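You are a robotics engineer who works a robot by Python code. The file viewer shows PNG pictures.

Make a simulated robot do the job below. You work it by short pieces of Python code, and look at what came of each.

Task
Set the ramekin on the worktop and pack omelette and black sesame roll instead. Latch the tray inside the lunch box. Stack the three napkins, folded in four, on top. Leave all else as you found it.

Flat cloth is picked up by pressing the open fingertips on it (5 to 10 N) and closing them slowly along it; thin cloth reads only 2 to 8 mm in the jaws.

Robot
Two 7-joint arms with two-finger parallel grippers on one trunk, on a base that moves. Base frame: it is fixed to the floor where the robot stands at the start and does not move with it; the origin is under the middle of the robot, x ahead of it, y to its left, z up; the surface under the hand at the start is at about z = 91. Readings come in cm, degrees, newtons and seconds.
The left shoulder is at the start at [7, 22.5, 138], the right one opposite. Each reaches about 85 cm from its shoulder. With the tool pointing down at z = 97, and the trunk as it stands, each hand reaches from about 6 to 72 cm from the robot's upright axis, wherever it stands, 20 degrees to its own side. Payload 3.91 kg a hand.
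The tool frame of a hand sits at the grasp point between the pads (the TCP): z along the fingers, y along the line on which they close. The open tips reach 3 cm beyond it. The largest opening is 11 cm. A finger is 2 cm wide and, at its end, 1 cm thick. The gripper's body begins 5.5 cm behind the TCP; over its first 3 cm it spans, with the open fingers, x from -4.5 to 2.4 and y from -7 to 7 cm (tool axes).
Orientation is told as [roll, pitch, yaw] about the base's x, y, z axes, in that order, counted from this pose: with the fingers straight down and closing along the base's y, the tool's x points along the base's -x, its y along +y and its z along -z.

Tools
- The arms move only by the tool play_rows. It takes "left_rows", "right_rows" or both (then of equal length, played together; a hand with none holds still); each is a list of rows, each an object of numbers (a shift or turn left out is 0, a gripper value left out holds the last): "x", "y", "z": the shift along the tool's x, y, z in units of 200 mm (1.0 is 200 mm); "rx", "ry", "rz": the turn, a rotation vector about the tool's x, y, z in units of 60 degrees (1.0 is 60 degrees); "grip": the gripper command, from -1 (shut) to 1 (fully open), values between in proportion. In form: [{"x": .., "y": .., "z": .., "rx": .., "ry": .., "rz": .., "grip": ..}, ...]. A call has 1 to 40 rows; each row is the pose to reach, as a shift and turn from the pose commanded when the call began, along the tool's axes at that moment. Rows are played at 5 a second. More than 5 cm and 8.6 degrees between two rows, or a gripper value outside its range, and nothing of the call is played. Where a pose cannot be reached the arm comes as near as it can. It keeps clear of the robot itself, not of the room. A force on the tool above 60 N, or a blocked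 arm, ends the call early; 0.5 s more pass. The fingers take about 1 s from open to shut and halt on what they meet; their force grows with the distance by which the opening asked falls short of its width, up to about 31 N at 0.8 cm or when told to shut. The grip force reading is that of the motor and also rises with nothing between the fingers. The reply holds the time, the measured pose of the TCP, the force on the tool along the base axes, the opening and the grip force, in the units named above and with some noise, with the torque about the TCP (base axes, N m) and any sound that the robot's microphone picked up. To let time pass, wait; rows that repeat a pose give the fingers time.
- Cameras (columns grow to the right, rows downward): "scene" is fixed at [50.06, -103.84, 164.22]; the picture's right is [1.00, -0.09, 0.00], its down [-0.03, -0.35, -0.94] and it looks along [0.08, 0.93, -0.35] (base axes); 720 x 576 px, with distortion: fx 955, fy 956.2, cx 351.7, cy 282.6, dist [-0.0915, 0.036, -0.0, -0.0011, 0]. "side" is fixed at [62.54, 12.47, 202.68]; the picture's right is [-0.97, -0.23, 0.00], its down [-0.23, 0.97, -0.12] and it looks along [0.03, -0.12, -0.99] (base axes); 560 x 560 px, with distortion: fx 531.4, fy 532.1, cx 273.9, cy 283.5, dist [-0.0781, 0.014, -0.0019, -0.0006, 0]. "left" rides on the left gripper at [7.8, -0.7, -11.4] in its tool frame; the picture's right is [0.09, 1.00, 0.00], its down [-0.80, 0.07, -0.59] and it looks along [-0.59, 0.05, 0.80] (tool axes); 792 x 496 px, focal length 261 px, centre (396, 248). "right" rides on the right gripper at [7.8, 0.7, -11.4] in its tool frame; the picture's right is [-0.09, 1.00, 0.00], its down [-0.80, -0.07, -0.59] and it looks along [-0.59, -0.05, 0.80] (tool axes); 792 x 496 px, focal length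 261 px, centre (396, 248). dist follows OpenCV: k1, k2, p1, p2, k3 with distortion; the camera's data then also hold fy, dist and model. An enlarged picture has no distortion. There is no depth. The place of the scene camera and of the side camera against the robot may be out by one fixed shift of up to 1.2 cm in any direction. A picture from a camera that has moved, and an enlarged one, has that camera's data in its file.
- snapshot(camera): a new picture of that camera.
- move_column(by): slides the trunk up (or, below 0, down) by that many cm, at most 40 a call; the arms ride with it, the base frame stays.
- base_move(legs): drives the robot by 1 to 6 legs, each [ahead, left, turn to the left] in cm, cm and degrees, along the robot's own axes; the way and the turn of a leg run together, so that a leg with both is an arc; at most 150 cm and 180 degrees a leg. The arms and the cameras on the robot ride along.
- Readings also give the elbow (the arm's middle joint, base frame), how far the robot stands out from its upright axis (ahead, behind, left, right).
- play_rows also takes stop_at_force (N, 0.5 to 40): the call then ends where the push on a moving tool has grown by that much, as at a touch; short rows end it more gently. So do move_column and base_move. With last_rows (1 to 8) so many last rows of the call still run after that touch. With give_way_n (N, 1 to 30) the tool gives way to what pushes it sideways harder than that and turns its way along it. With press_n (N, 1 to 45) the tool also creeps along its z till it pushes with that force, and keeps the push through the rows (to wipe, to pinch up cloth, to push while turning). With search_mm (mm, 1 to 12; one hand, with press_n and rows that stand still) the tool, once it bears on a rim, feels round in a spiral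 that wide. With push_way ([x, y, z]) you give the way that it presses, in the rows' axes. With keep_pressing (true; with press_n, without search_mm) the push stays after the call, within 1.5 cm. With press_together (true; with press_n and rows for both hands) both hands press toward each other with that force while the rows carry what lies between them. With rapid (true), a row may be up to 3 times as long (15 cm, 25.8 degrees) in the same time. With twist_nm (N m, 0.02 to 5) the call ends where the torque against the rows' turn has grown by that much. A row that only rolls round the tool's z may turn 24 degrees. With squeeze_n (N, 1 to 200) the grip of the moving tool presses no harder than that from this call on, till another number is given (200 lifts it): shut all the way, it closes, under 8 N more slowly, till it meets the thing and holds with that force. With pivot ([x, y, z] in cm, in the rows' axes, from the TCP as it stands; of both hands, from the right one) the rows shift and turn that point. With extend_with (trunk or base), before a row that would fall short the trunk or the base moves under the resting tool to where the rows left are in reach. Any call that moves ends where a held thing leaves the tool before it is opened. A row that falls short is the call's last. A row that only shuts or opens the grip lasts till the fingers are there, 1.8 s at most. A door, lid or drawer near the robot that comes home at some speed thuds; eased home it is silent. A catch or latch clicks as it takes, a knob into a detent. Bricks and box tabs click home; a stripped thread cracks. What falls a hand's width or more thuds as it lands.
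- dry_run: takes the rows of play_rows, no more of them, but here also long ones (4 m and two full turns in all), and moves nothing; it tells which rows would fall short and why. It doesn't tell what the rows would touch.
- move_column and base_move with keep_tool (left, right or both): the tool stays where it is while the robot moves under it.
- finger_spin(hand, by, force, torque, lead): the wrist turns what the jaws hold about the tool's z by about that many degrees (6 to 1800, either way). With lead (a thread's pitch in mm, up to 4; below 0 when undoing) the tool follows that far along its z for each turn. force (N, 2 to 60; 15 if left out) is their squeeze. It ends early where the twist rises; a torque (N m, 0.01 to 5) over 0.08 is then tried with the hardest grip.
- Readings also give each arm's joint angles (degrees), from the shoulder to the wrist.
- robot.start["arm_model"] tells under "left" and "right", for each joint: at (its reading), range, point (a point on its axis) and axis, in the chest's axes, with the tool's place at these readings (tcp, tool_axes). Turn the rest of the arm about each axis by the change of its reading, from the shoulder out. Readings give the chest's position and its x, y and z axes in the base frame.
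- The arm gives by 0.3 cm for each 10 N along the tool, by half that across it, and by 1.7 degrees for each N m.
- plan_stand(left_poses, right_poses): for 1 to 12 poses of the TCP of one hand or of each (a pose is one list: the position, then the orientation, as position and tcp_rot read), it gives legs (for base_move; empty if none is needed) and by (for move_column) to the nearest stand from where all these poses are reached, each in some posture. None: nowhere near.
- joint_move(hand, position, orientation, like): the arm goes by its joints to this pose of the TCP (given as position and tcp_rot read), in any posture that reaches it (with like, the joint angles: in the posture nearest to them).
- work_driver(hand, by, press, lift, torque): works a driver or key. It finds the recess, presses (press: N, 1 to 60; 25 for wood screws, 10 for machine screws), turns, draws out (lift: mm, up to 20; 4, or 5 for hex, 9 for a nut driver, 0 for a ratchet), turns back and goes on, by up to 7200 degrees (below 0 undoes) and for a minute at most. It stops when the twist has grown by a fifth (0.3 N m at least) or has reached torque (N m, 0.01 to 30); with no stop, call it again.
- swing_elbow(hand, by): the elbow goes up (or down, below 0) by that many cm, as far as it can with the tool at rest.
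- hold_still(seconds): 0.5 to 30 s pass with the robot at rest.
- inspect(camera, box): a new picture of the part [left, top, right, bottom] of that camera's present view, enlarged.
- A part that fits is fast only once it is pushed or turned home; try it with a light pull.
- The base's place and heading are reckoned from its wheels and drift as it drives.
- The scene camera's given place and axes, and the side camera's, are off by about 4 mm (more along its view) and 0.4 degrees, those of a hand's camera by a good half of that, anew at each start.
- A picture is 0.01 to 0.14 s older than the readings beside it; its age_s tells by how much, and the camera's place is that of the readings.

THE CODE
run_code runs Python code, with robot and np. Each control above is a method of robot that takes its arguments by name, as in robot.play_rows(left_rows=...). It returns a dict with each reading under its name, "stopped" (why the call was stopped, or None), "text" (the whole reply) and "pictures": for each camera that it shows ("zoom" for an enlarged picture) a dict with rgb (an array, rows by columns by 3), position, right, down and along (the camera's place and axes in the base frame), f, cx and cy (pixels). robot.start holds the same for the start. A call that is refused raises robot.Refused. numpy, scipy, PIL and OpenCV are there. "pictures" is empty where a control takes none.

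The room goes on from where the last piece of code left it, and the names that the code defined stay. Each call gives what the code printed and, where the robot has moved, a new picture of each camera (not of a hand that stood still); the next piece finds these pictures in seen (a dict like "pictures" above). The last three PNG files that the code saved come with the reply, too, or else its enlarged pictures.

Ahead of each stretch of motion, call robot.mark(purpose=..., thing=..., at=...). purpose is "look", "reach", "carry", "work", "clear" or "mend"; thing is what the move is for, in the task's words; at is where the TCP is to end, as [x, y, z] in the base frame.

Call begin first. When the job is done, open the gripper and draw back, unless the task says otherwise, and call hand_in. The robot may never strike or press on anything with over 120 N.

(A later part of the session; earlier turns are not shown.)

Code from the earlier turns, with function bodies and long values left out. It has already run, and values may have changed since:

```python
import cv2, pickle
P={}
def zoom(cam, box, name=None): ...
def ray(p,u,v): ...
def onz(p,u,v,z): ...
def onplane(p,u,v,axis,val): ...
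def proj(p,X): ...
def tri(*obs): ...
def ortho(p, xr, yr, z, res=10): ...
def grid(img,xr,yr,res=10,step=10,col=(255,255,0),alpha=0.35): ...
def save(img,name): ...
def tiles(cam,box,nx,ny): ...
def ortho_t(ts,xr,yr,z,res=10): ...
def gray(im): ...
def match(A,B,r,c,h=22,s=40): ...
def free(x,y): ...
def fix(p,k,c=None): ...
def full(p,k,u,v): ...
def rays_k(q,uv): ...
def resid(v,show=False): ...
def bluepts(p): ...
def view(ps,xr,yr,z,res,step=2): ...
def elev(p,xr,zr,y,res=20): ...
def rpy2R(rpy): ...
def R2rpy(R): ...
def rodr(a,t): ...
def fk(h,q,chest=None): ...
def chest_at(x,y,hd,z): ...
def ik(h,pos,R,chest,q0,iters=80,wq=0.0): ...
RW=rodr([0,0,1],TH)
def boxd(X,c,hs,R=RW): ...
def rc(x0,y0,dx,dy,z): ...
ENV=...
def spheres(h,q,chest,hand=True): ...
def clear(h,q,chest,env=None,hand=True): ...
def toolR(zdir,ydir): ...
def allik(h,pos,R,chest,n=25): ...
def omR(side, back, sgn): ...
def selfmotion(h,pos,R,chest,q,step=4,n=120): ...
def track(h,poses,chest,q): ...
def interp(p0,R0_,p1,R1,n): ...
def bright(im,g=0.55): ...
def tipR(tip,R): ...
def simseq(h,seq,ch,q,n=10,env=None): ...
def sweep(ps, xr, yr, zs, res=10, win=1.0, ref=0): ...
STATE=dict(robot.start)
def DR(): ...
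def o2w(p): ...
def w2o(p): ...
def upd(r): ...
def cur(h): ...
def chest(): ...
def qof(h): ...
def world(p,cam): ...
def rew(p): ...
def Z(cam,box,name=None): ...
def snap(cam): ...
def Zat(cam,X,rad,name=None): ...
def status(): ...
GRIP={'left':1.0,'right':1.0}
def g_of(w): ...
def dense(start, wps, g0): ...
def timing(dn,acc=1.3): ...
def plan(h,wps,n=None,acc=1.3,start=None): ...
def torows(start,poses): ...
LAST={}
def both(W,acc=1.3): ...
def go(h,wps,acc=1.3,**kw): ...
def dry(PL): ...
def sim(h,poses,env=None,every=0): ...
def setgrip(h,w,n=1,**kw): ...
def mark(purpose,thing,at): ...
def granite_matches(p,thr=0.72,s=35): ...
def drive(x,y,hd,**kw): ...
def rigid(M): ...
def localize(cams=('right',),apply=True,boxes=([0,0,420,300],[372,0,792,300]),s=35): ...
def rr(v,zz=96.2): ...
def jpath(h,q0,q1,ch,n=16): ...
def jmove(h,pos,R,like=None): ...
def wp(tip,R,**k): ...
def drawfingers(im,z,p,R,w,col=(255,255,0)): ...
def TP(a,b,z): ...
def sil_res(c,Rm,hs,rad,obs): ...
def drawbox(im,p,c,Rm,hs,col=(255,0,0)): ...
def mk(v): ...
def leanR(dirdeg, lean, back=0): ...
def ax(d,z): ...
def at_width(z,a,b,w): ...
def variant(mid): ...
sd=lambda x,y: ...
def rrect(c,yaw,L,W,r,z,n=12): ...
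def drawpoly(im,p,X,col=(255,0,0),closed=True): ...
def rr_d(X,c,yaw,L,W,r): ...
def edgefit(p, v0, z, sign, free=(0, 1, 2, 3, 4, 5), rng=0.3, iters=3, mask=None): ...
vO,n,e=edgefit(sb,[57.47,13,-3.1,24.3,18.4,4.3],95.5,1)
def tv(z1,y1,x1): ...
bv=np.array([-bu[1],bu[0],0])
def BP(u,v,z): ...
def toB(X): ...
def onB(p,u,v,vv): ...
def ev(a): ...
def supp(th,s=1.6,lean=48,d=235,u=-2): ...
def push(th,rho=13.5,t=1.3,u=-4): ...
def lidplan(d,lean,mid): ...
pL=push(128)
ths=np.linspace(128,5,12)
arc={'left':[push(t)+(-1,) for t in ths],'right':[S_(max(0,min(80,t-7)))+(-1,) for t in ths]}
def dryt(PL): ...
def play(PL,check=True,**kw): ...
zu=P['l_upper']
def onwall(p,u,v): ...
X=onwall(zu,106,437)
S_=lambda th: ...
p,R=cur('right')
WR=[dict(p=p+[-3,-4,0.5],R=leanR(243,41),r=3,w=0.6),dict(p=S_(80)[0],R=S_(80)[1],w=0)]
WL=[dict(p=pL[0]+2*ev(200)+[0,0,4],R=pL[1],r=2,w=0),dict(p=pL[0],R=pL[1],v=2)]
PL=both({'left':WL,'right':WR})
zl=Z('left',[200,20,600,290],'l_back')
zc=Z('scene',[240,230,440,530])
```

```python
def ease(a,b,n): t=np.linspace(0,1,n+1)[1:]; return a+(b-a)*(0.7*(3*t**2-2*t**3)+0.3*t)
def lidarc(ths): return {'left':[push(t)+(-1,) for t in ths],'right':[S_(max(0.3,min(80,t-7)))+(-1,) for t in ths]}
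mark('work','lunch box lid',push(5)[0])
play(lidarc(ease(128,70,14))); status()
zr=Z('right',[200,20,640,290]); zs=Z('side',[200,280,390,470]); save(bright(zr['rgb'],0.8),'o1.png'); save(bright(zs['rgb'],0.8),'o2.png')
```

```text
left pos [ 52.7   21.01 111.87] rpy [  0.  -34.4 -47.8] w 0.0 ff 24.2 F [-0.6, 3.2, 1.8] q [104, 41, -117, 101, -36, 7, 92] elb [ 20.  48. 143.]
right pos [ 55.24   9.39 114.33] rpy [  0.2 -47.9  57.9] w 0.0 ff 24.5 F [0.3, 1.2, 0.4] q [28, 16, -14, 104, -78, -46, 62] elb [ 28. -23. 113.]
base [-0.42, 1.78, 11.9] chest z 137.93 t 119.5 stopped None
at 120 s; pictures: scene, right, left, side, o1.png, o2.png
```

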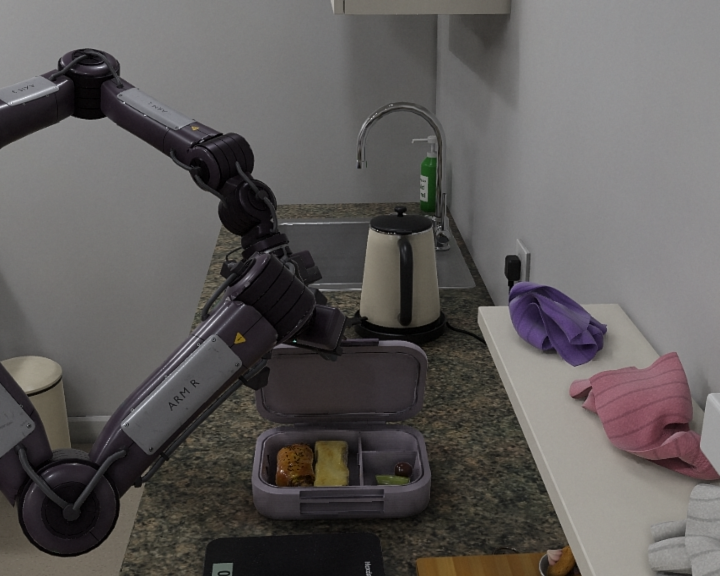

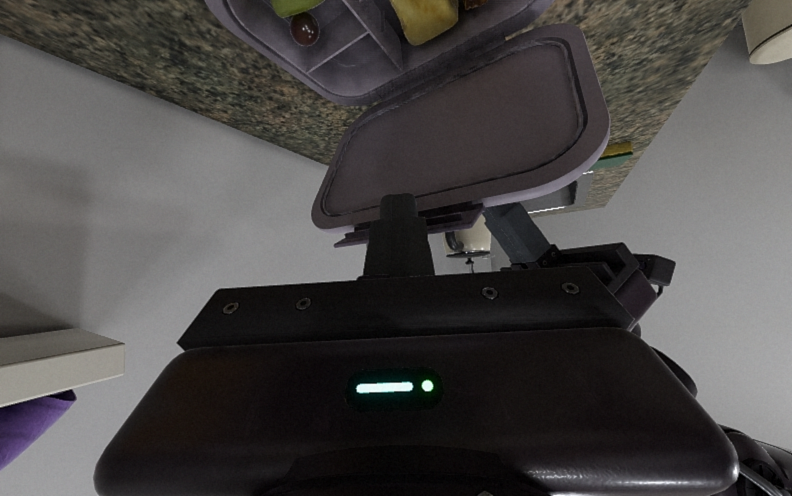

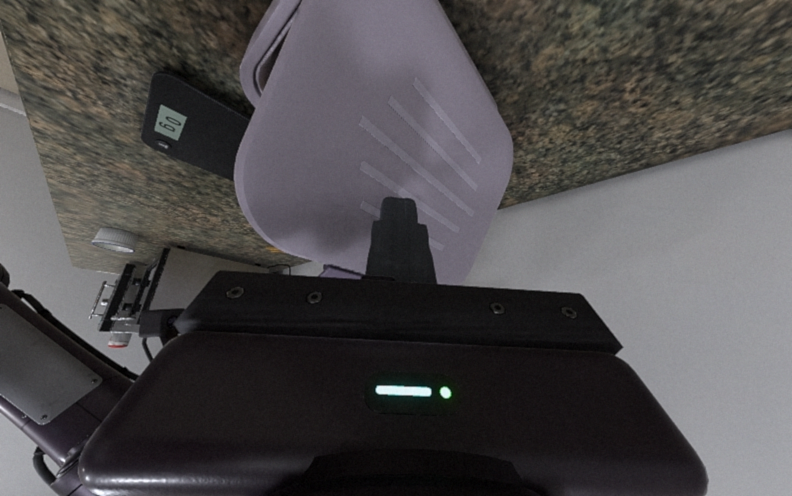

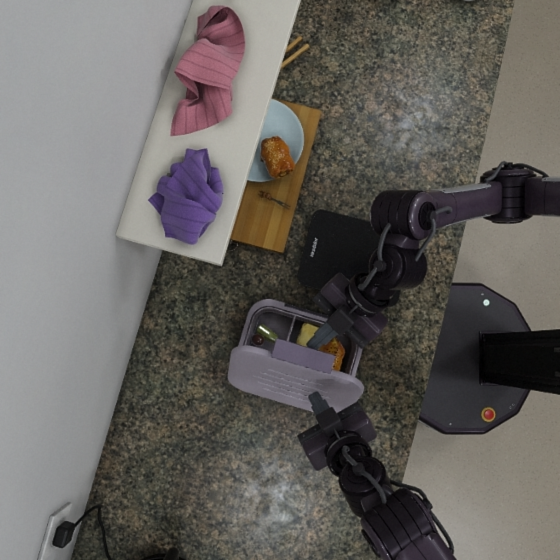

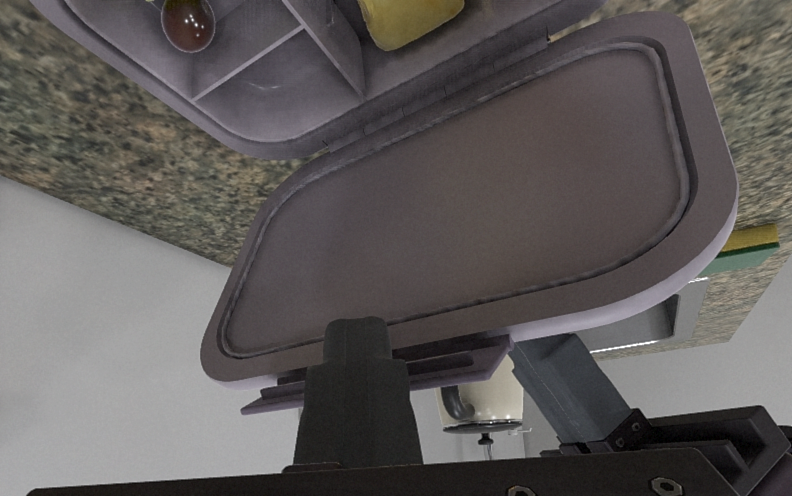

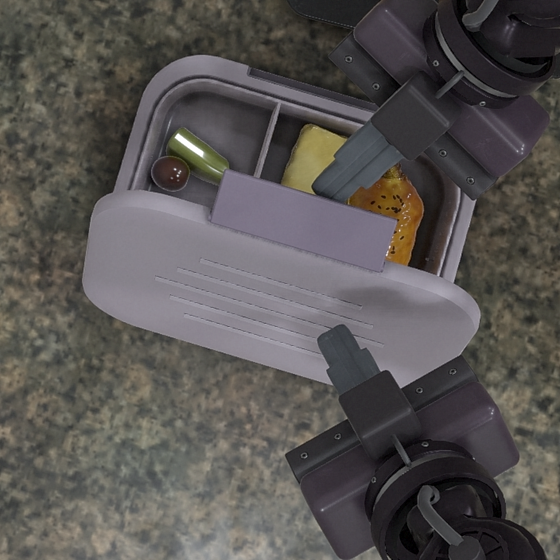

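```python
play(lidarc(ease(70,6,17))); status()
zr=Z('right',[200,20,640,290],'r_lid'); zc=Z('scene',[240,380,440,540],'c_lid'); zs=Z('side',[215,270,390,430],'s_lid2'); save(bright(zr['rgb'],0.8),'o1.png'); save(bright(zc['rgb'],0.8),'o2.png'); save(bright(zs['rgb'],0.8),'o3.png')
```

```text
heard: thud
left pos [ 52.56   9.31 101.71] rpy [ -0.2 -14.  -31.6] w 0.0 ff 23.6 F [0.5, 1.8, 2.7] q [94, 6, -116, 79, -53, 2, 120] elb [ 31.  33. 139.]
right pos [54.57 -1.43 95.5 ] rpy [ -0.2 -42.3  58.1] w 0.0 ff 24.2 F [0.5, -0.4, 3.4] q [9, 32, -18, 95, -51, -29, 34] elb [ 20. -32. 113.]
base [-0.42, 1.78, 11.9] chest z 137.89 t 124.0 stopped None
at 124 s; pictures: scene, right, left, side, o1.png, o2.png, o3.png
```

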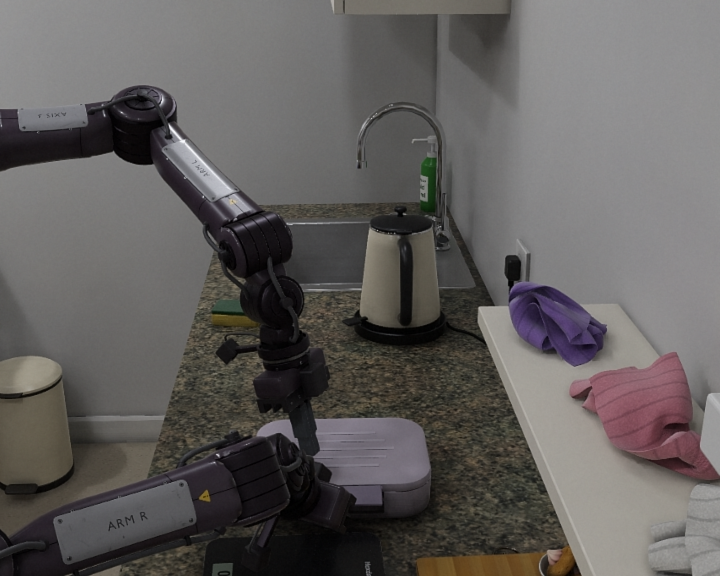

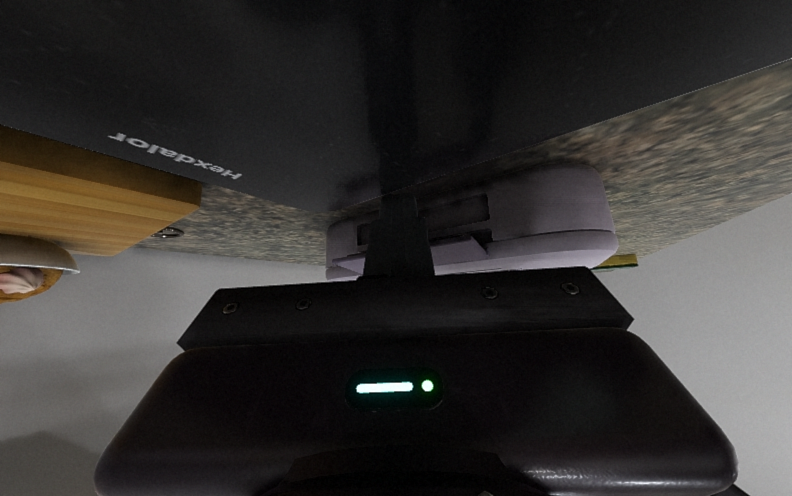

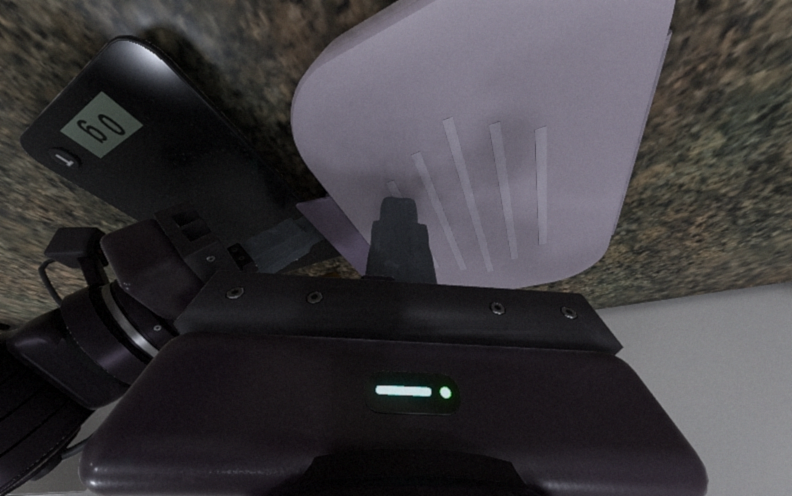

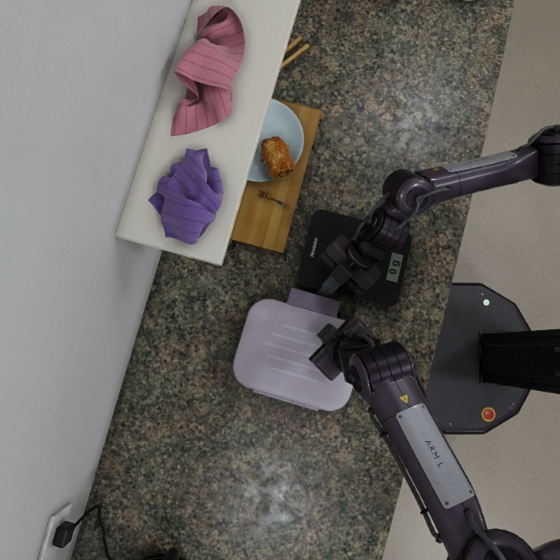

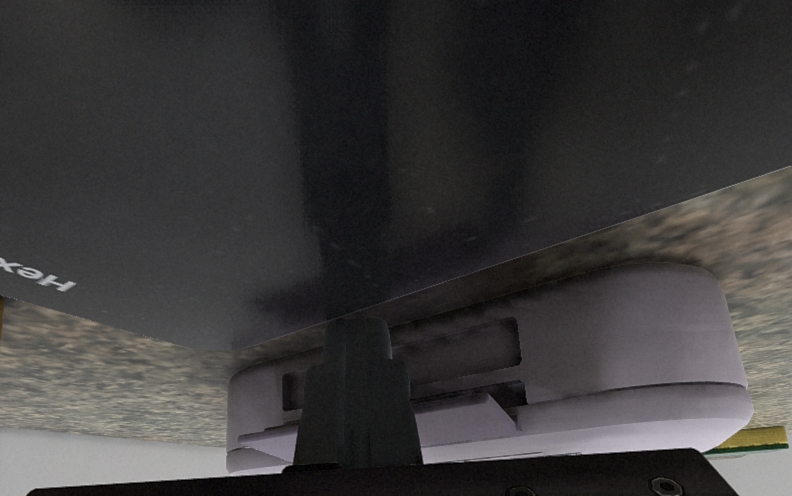

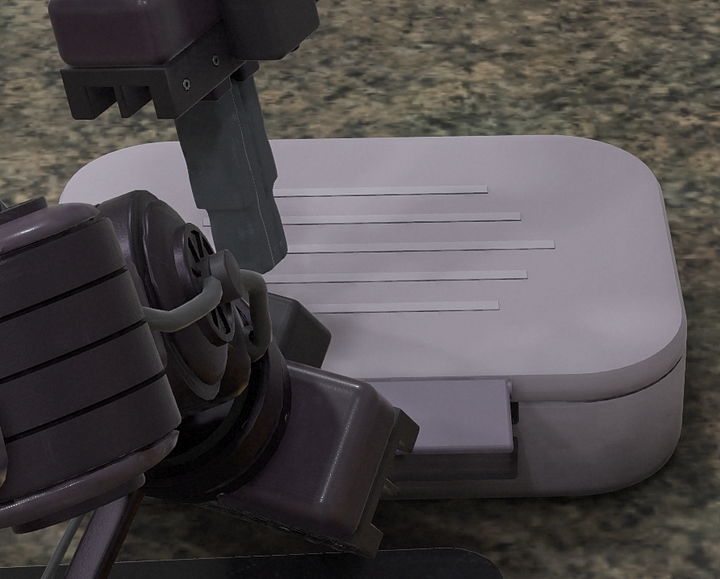

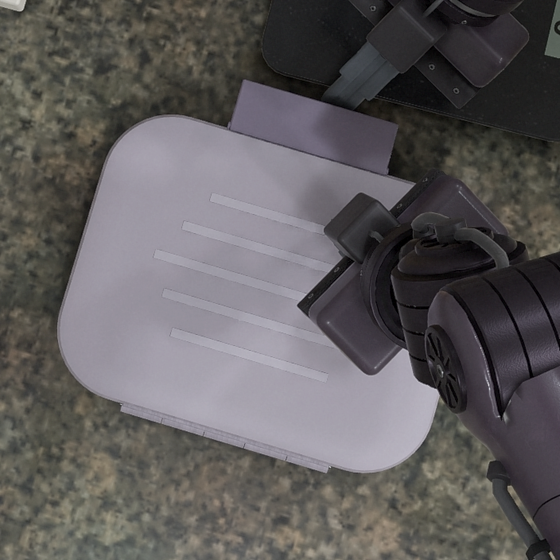

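```python
zc,zs,zr=P['c_lid'],P['s_lid2'],P['r_lid']
X,e=tri((zc,513,446),(zs,244,80)); print('flap tip far',toB(X),e)
X,e=tri((zs,397,124),(zr,489,394)); print('flap tip near',toB(X),e)
X,e=tri((zc,510,380),(zs,229,129)); print('flap root far',toB(X),e)
X,e=tri((zc,554,243),(zs,154,255)); print('lid top',toB(X),e)
print('scale top', tri((P['s_box2'],272,3),(P['c_box2'],480,515)))
p,R=cur('right'); print('tip',toB(p+3*R[:,2]))
```

```text
flap tip far [  5.12 -12.54  95.87] [0.04 0.04]
flap tip near [ -5.23 -12.58  95.64] [0.08 0.08]
flap root far [ 5.19 -9.18 96.46] [0.06 0.06]
lid top [ 7.45 -0.17 96.86] [0.01 0.01]
scale top (array([60.93, -2.28, 93.17]), array([0.24, 0.24]))
tip [ -1.11 -12.88  93.28]
at 124 s; pictures: none, as the robot has not moved
```

```python
Rf=leanR(243,44)
def flap(psi,extra=0.0):
    a=np.radians(psi); dv=-np.cos(a)*bv-np.sin(a)*np.array([0,0,1.]); n=-np.sin(a)*bv+np.cos(a)*np.array([0,0,1.])
    rho=np.interp(psi,[0,45,90],[2.2,2.4,3.05])
    tip=BP(0.3,-8.9,96.2)+rho*dv+n*(0.3+abs(n@Rf[:,0])+abs(n@Rf[:,1])-extra); return tipR(tip,Rf)
p,R=cur('right'); RL=leanR(150,7)
WR=[dict(p=p-3.3*R[:,2]+[0,-0.2,0],v=1.5,r=0.8),dict(p=flap(-8)[0]-1.3*bv+[0,0,0.2],R=Rf,v=1.5,r=0.8),dict(p=flap(-3)[0],v=1)]
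WL=[wp(BP(-2,-2.5,98.2),RL,v=1,r=0.6),wp(BP(-2,-2.5,97.2),RL,v=0.6)]
PL=both({'left':WL,'right':WR}); fa=[flap(s)+(-1,) for s in np.linspace(0,90,10)]
print(dryt({'left':PL['left']+[PL['left'][-1]]*10,'right':PL['right']+fa}))
print([toB(x[0]+3*x[1][:,2])[1:].tolist() for x in PL['right']+fa])
mark('reach','lunch box latch',flap(-3)[0])
play(PL)
mark('work','lunch box latch',flap(90)[0])
p,R=cur('left')
play({'left':[(p,R,-1)]*4},press_n=25,keep_pressing=True); status()
zr=Z('right',[200,20,640,290],'r_lid'); zc=Z('scene',[240,380,440,540],'c_lid'); save(bright(zr['rgb'],0.8),'o1.png'); save(bright(zc['rgb'],0.8),'o2.png')
```

```text
every row is in reach
[[-13.47, 93.94], [-14.34, 94.94], [-14.56, 96.06], [-13.64, 96.76], [-12.72, 97.45], [-11.7, 97.62], [-11.04, 97.36], [-11.1, 97.19], [-11.27, 96.74], [-11.35, 96.23], [-11.31, 95.7], [-11.15, 95.18], [-11.0, 94.73], [-10.96, 94.37], [-10.84, 93.97], [-10.61, 93.55], [-10.26, 93.15]]
left pos [55.12 10.9  99.94] rpy [  0.4  -6.8 -29.9] w 0.0 ff 24.2 F [-4.3, 4.8, 25.2] q [91, -2, -119, 60, -58, 12, 115] elb [ 31.  29. 137.]
right pos [56.08  0.15 99.41] rpy [ -0.3 -44.2  63.1] w 0.0 ff 24.1 F [0.7, -2.1, 0.5] q [16, 31, -18, 93, -59, -26, 36] elb [ 23. -31. 114.]
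base [-0.43, 1.78, 11.9] chest z 137.92 t 126.9 stopped None
at 127 s; pictures: scene, right, left, side, o1.png, o2.png
```

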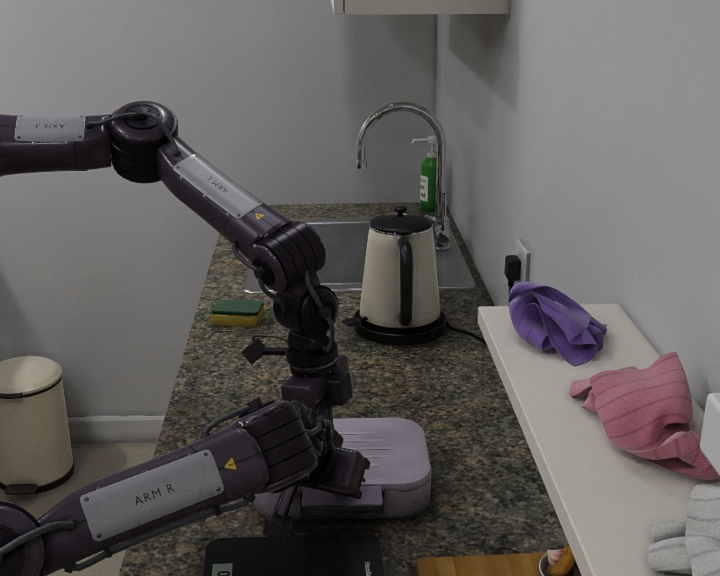

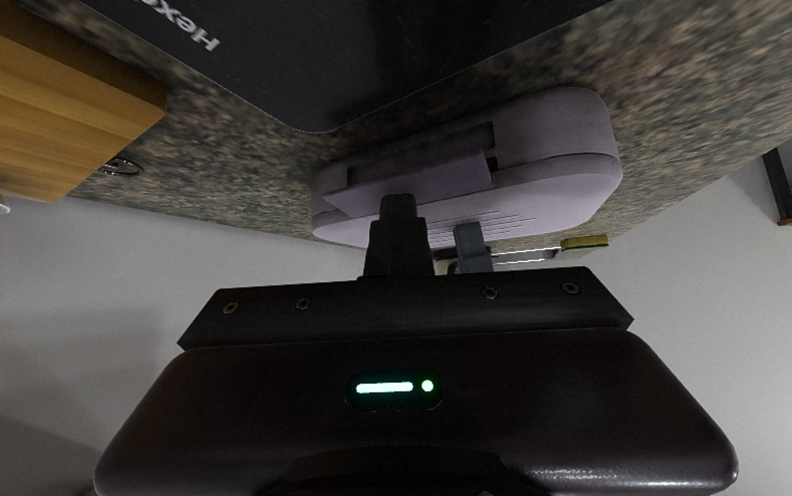

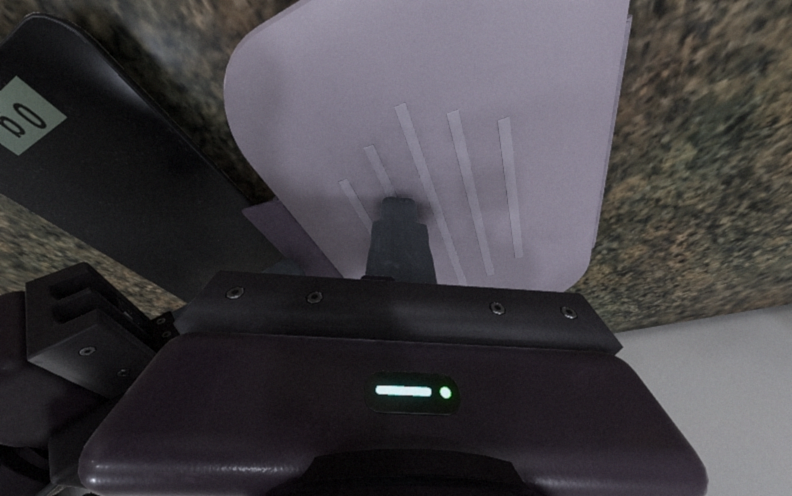

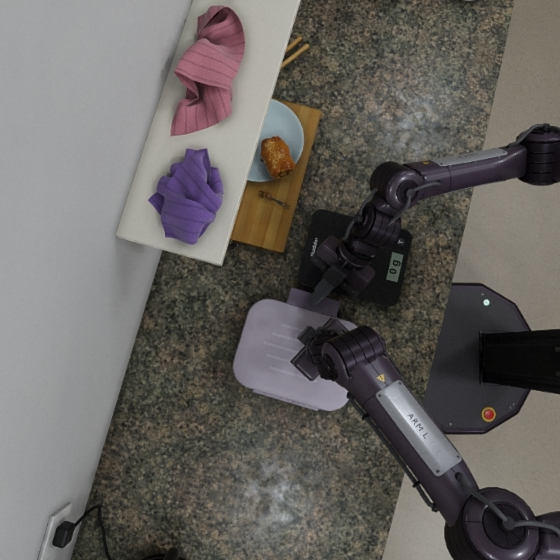

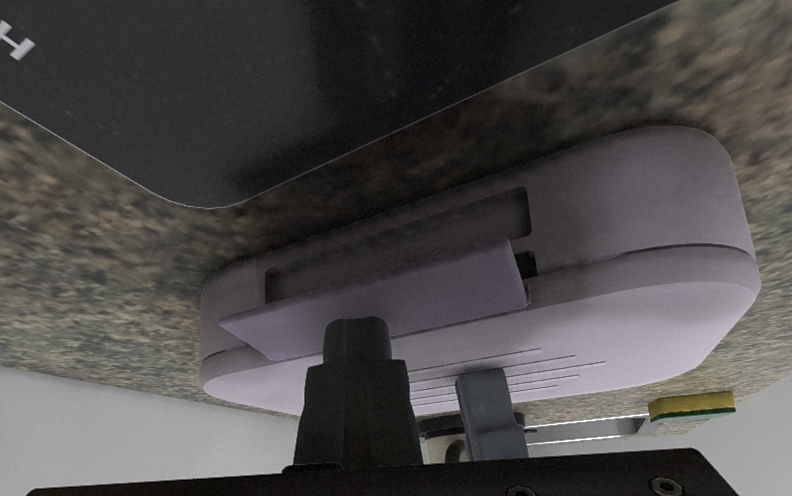

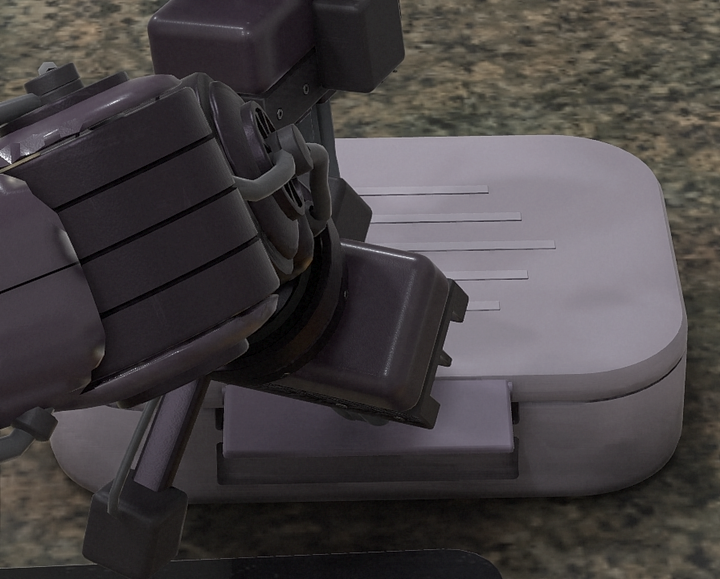

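```python
fa=[flap(s)+(-1,) for s in np.linspace(6,90,13)]+[flap(90,e)+(-1,) for e in (0.15,0.3,0.45)]
r=play({'right':fa},stop_at_force=22); status(); p,R=cur('right'); print(toB(p+3*R[:,2]))
zr=Z('right',[200,20,640,290],'r_lid'); zc=Z('scene',[240,380,440,540],'c_lid'); save(bright(zr['rgb'],0.7),'o1.png'); save(bright(zc['rgb'],0.8),'o2.png')
```

```text
heard: click
left pos [55.17 10.9  99.93] rpy [  0.7  -6.7 -29.9] w 0.0 ff 24.5 F [-2.9, 6.9, 24.1] q [91, -2, -120, 60, -58, 12, 115] elb [ 31.  29. 137.]
right pos [56.32  0.91 95.52] rpy [ -0.2 -43.7  63.3] w 0.0 ff 24.2 F [-1.3, -7.2, 6.2] q [16, 29, -21, 86, -53, -25, 30] elb [ 23. -30. 113.]
base [-0.43, 1.77, 11.8] chest z 137.9 t 130.4 stopped None
[  0.36 -10.33  93.35]
at 130 s; pictures: scene, right, side, o1.png, o2.png
```

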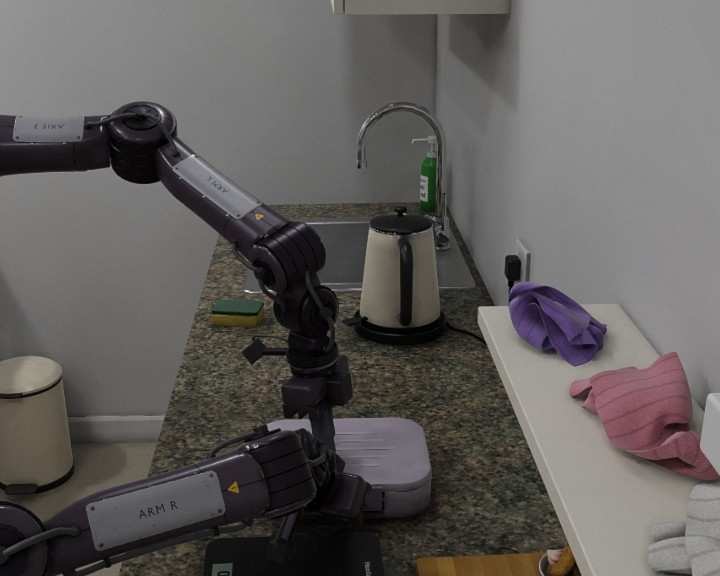

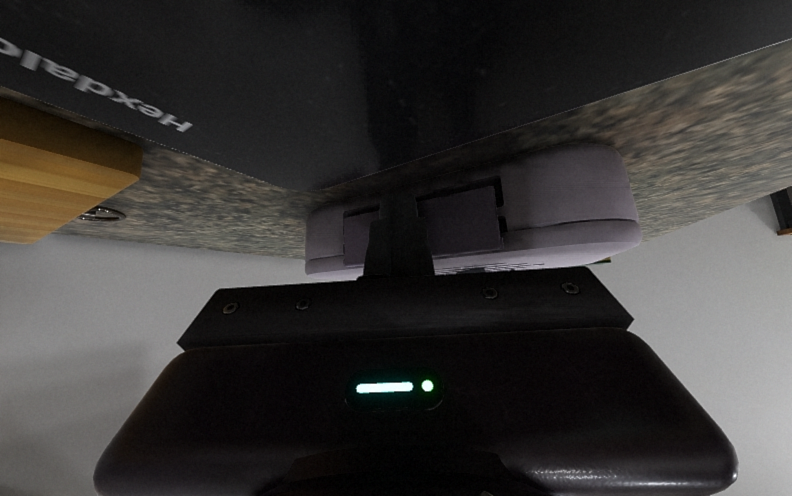

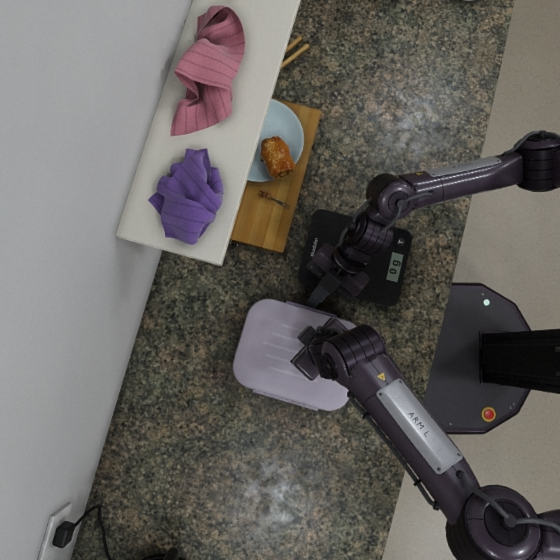

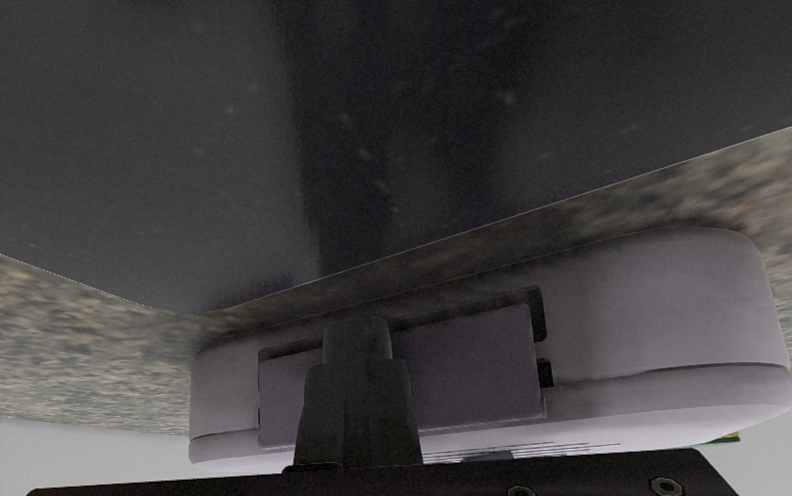

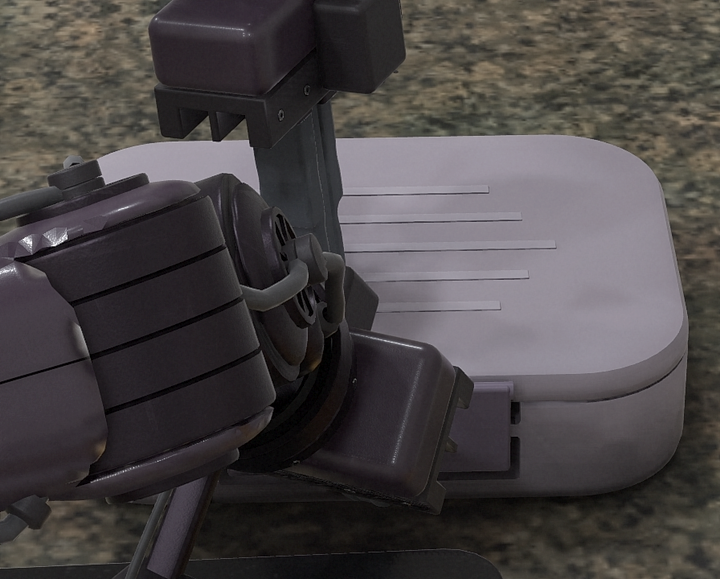

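```python
a=Z('side',[135,140,240,250],'s_pu'); b=Z('scene',[495,272,620,375],'c_pu')
save(np.hstack([bright(a['rgb'],0.75),cv2.resize(bright(b['rgb'],0.7),None,fx=1,fy=1)[:560]]) if a['rgb'].shape[0]==560 and b['rgb'].shape[0]>=560 else bright(a['rgb']),'o1.png')
c_=Z('side',[140,0,280,142],'s_pk'); d_=Z('scene',[560,345,720,490],'c_pk')
save(np.hstack([bright(c_['rgb'],0.75),bright(d_['rgb'],0.7)[:560]]),'o2.png')
print(a['rgb'].shape,b['rgb'].shape)
```

```text
(560, 560, 3) (579, 720, 3)
at 130 s; pictures: o1.png, o2.png
```

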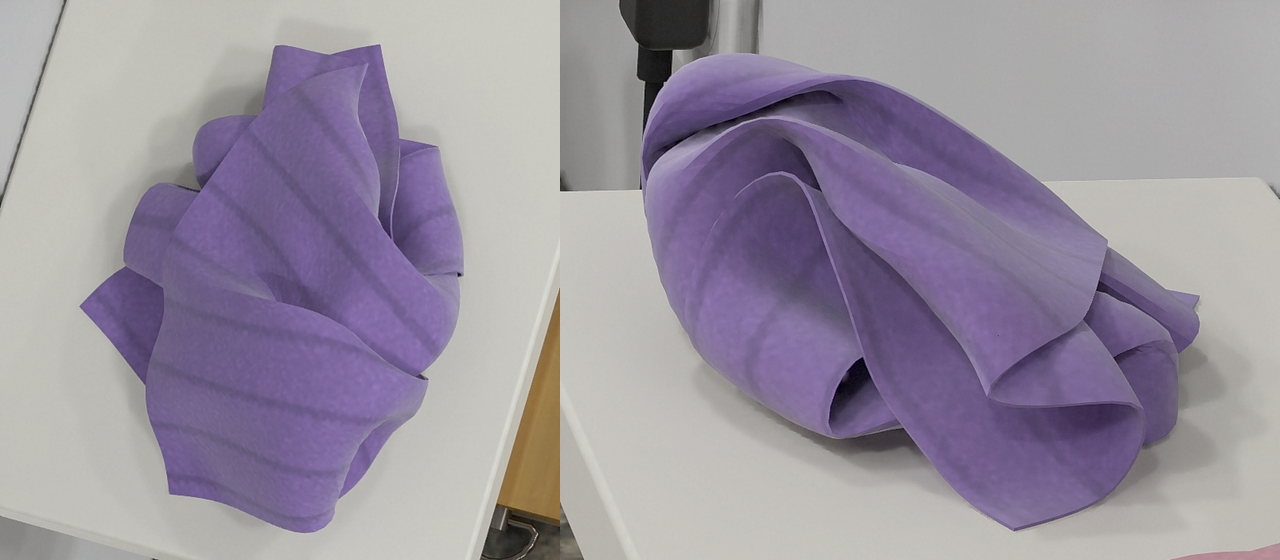

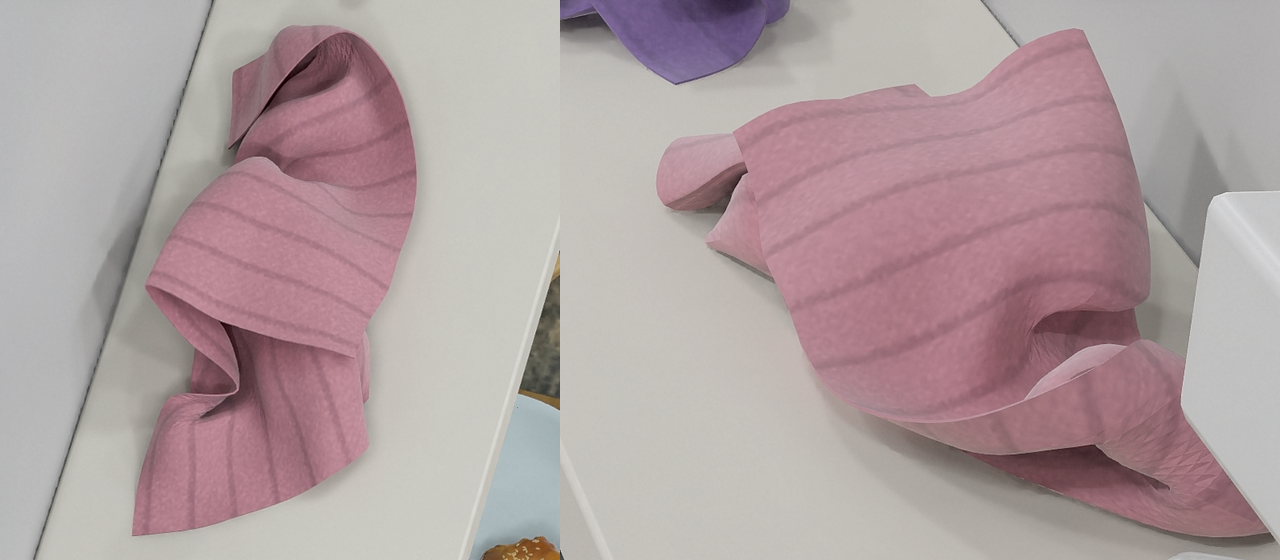

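```python
a,b,c_,d_=P['s_pu'],P['c_pu'],P['s_pk'],P['c_pk']
def curve3(p1,pts1,p2,poly2):
    # for each point in view 1, the 3D point whose ray passes nearest to the polyline in view 2
    poly2=np.array(poly2,float); dn=np.vstack([np.linspace(poly2[i],poly2[i+1],15) for i in range(len(poly2)-1)]); out=[]
    for u,v in pts1:
        rs=[tri((p1,u,v),(p2,*q)) for q in dn]; X,e=min(rs,key=lambda r:r[1].sum()); out.append((X.tolist(),round(float(e.sum()),2)))
    return out
print('purple C1',tri((a,380,45),(b,455,530)),'C2',tri((a,80,305),(b,638,295)))
print('purple C3?',tri((a,365,63),(b,547,238)),tri((a,365,63),(b,430,395)),tri((a,170,493),(b,547,238)))
print('fold',tri((a,274,46),(b,582,408)), tri((a,428,378),(b,100,165)))
print('pink A',tri((c_,353,357),(d_,174,133)),'top',tri((c_,148,287),(d_,523,31)),'corner2',tri((c_,133,535),(d_,355,86)))
print('pink edge1',curve3(c_,[(320,349),(280,337),(230,318),(190,299)],d_,[(174,133),(210,110),(260,100),(330,100),(400,95),(440,70),(480,42),(523,31)]))
print('pink edge2',curve3(c_,[(365,328),(385,290),(405,240),(416,180)],d_,[(174,133),(195,190),(205,250),(230,320),(260,375),(310,405),(380,420),(460,400)]))
```

```text
purple C1 (array([ 80.25, -15.47, 122.01]), array([0.01, 0.01])) C2 (array([ 87.28,  -5.12, 122.1 ]), array([0.02, 0.02]))
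purple C3? (array([ 80.84, -13.59, 126.81]), array([1.32, 1.32])) (array([ 80.07, -14.06, 124.15]), array([0.04, 0.04])) (array([ 85.07,  -0.6 , 121.21]), array([1.76, 1.76]))
fold (array([ 83.02, -14.07, 123.76]), array([0.04, 0.04])) (array([ 75.8 ,  -4.69, 125.22]), array([0.14, 0.14]))
pink A (array([ 78.69, -24.5 , 125.11]), array([0.05, 0.05])) top (array([ 87.01, -24.45, 127.39]), array([0.05, 0.05])) corner2 (array([ 86.52, -16.18, 122.02]), array([0., 0.]))
pink edge1 [([80.01, -24.29, 125.64], 0.02), ([81.72, -24.37, 125.77], 0.04), ([83.86, -24.62, 125.91], 0.02), ([85.37, -24.61, 126.79], 0.0)]
pink edge2 [([79.17, -27.34, 122.08], 0.0), ([78.11, -27.56, 125.26], 0.0), ([78.22, -30.98, 123.21], 0.02), ([78.4, -33.67, 123.3], 0.02)]
at 130 s; pictures: none, as the robot has not moved
```

```python
ENV['upper']=(np.array([76,-116,149.7]),(12.5,40,1.2)); ENV['shelf']=(rc(73.3,2.3,10,-37,120.85),(10,37,1.15))
for k in ('tray','lid'): ENV.pop(k,None)
ENV['box']=(np.array([57.5,13,94]),(12.3,9.3,3)); ENV['scale']=(np.array([50.5,-9.5,92]),(11,9,1.2))
pl_,Rl=cur('left'); pr_,Rr_=cur('right')
mark('clear','lunch box',[42,-9,114])
WR=[dict(p=pr_-2.0*bv+[0,0,1.8],v=1.5,r=1),dict(p=[42,-9,114],R=leanR(240,55),w=5)]
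WL=[dict(p=pl_+[0,0,2.5],v=1.5,r=1),dict(p=[52,24,122],R=leanR(135,35),w=3.4)]
PL=both({'left':WL,'right':WR}); print(dryt(PL)); play(PL); status()
zc=Z('scene',[240,400,440,530],'c_shut'); save(bright(zc['rgb'],0.8),'o1.png')
zs=Z('side',[222,288,376,420],'s_shut'); v,n,e=edgefit(zs,vO,96.3,1,free=(0,1,2,3,4)); print(v,n,e,vO)
```

```text
every row is in reach
left pos [ 52.01  24.16 120.84] rpy [ -0.7 -35.4 -44.3] w 3.28 ff 0.0 F [-0.5, 1.1, 1.3] q [112, 49, -110, 104, -47, 13, 95] elb [ 17.  51. 145.]
right pos [ 42.16  -8.37 113.8 ] rpy [  0.3 -55.   60. ] w 4.84 ff 0.0 F [1.4, -0.5, 0.2] q [-25, 42, 25, 138, -65, -10, 57] elb [  8. -40. 118.]
base [-0.42, 1.78, 11.9] chest z 138.04 t 133.3 stopped None
[57.57 13.09 -2.99 24.42 18.28  4.43] 80 0.019001391202928986 [57.47 13.09 -3.17 24.34 18.4   4.43]
at 133 s; pictures: scene, right, left, side, o1.png
```

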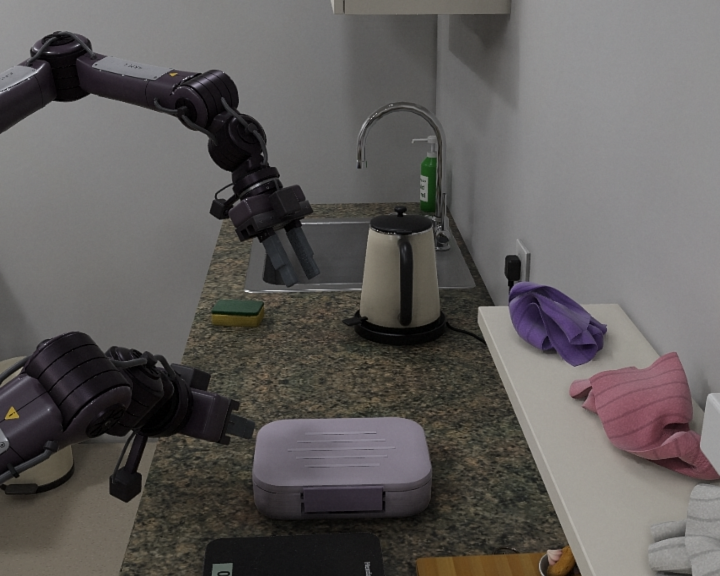

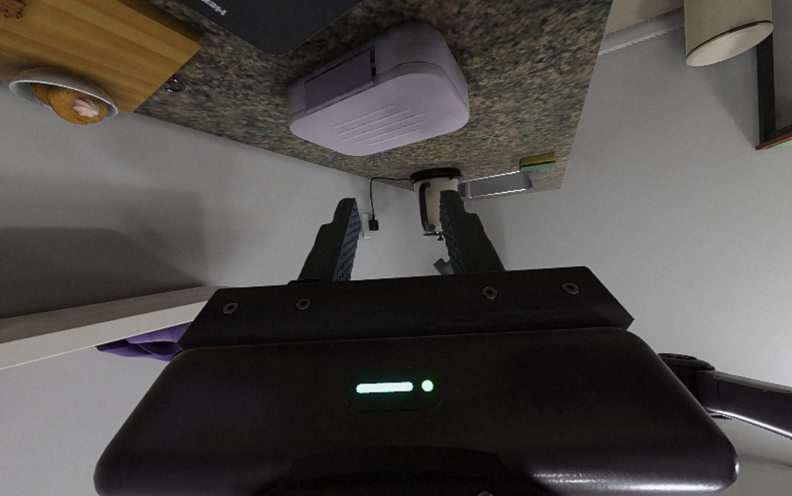

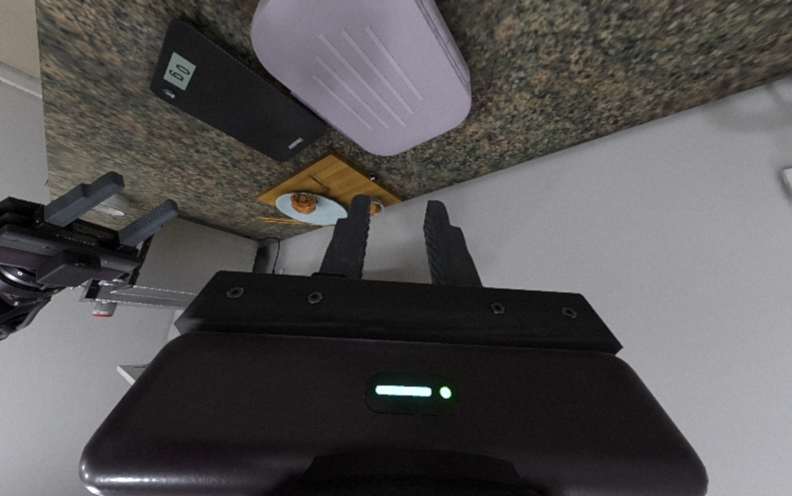

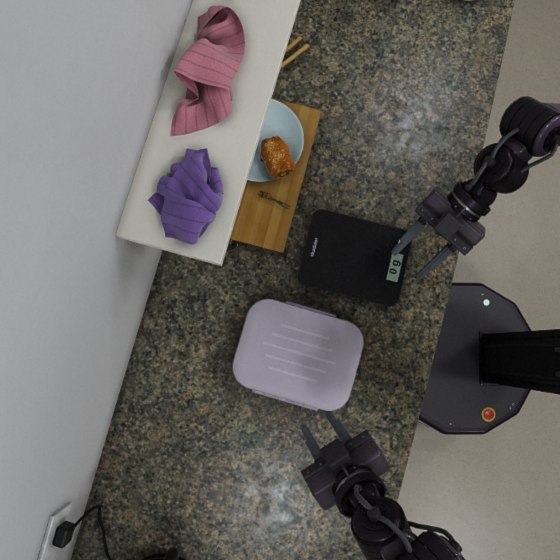

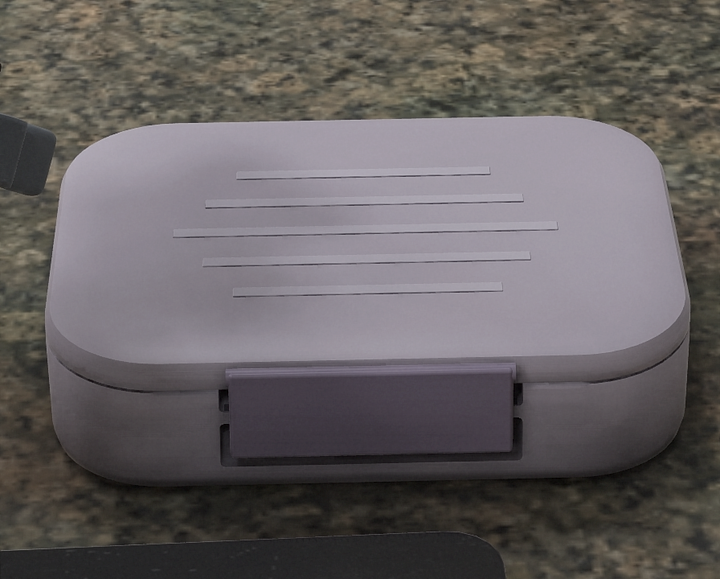

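```python
status()
import inspect as _i
s=snap('side'); save(s['rgb'],'o1.png')
s2=snap('scene'); save(s2['rgb'],'o2.png')
```

```text
left pos [ 52.01  24.16 120.84] rpy [ -0.7 -35.4 -44.3] w 3.28 ff 0.0 F [-0.5, 1.1, 1.3] q [112, 49, -110, 104, -47, 13, 95] elb [ 17.  51. 145.]
right pos [ 42.16  -8.37 113.8 ] rpy [  0.3 -55.   60. ] w 4.84 ff 0.0 F [1.4, -0.5, 0.2] q [-25, 42, 25, 138, -65, -10, 57] elb [  8. -40. 118.]
base [-0.42, 1.78, 11.9] chest z 138.04 t 133.3 stopped None
at 133 s; pictures: o1.png, o2.png
```

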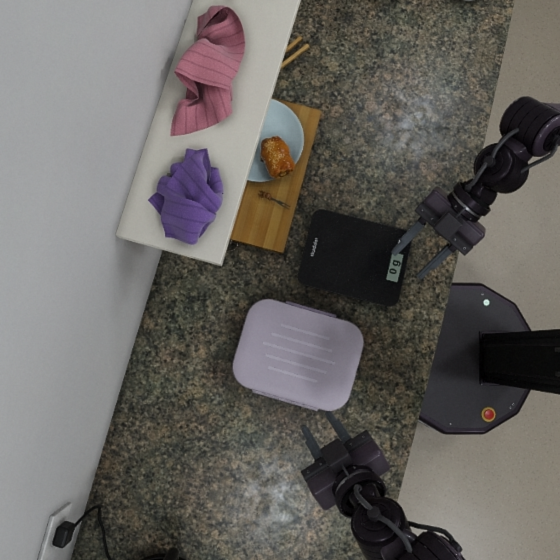

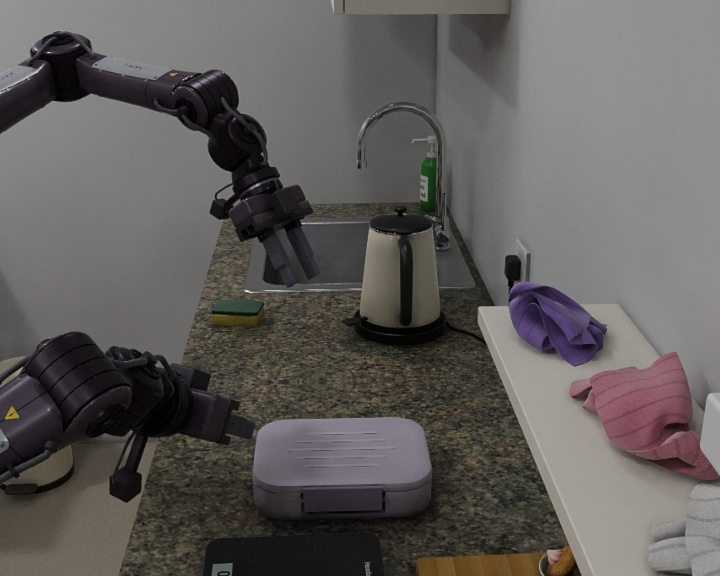

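```python
a=Zat('side',[83,-28,124],12,'o1.png')
b=Zat('scene',[83,-28,124],12,'o2.png')
c=Zat('scene',[80,-53,124],12,'o3.png')
```

```text
at 133 s; pictures: 339_zoom.png, 341_zoom.png, 343_zoom.png
```

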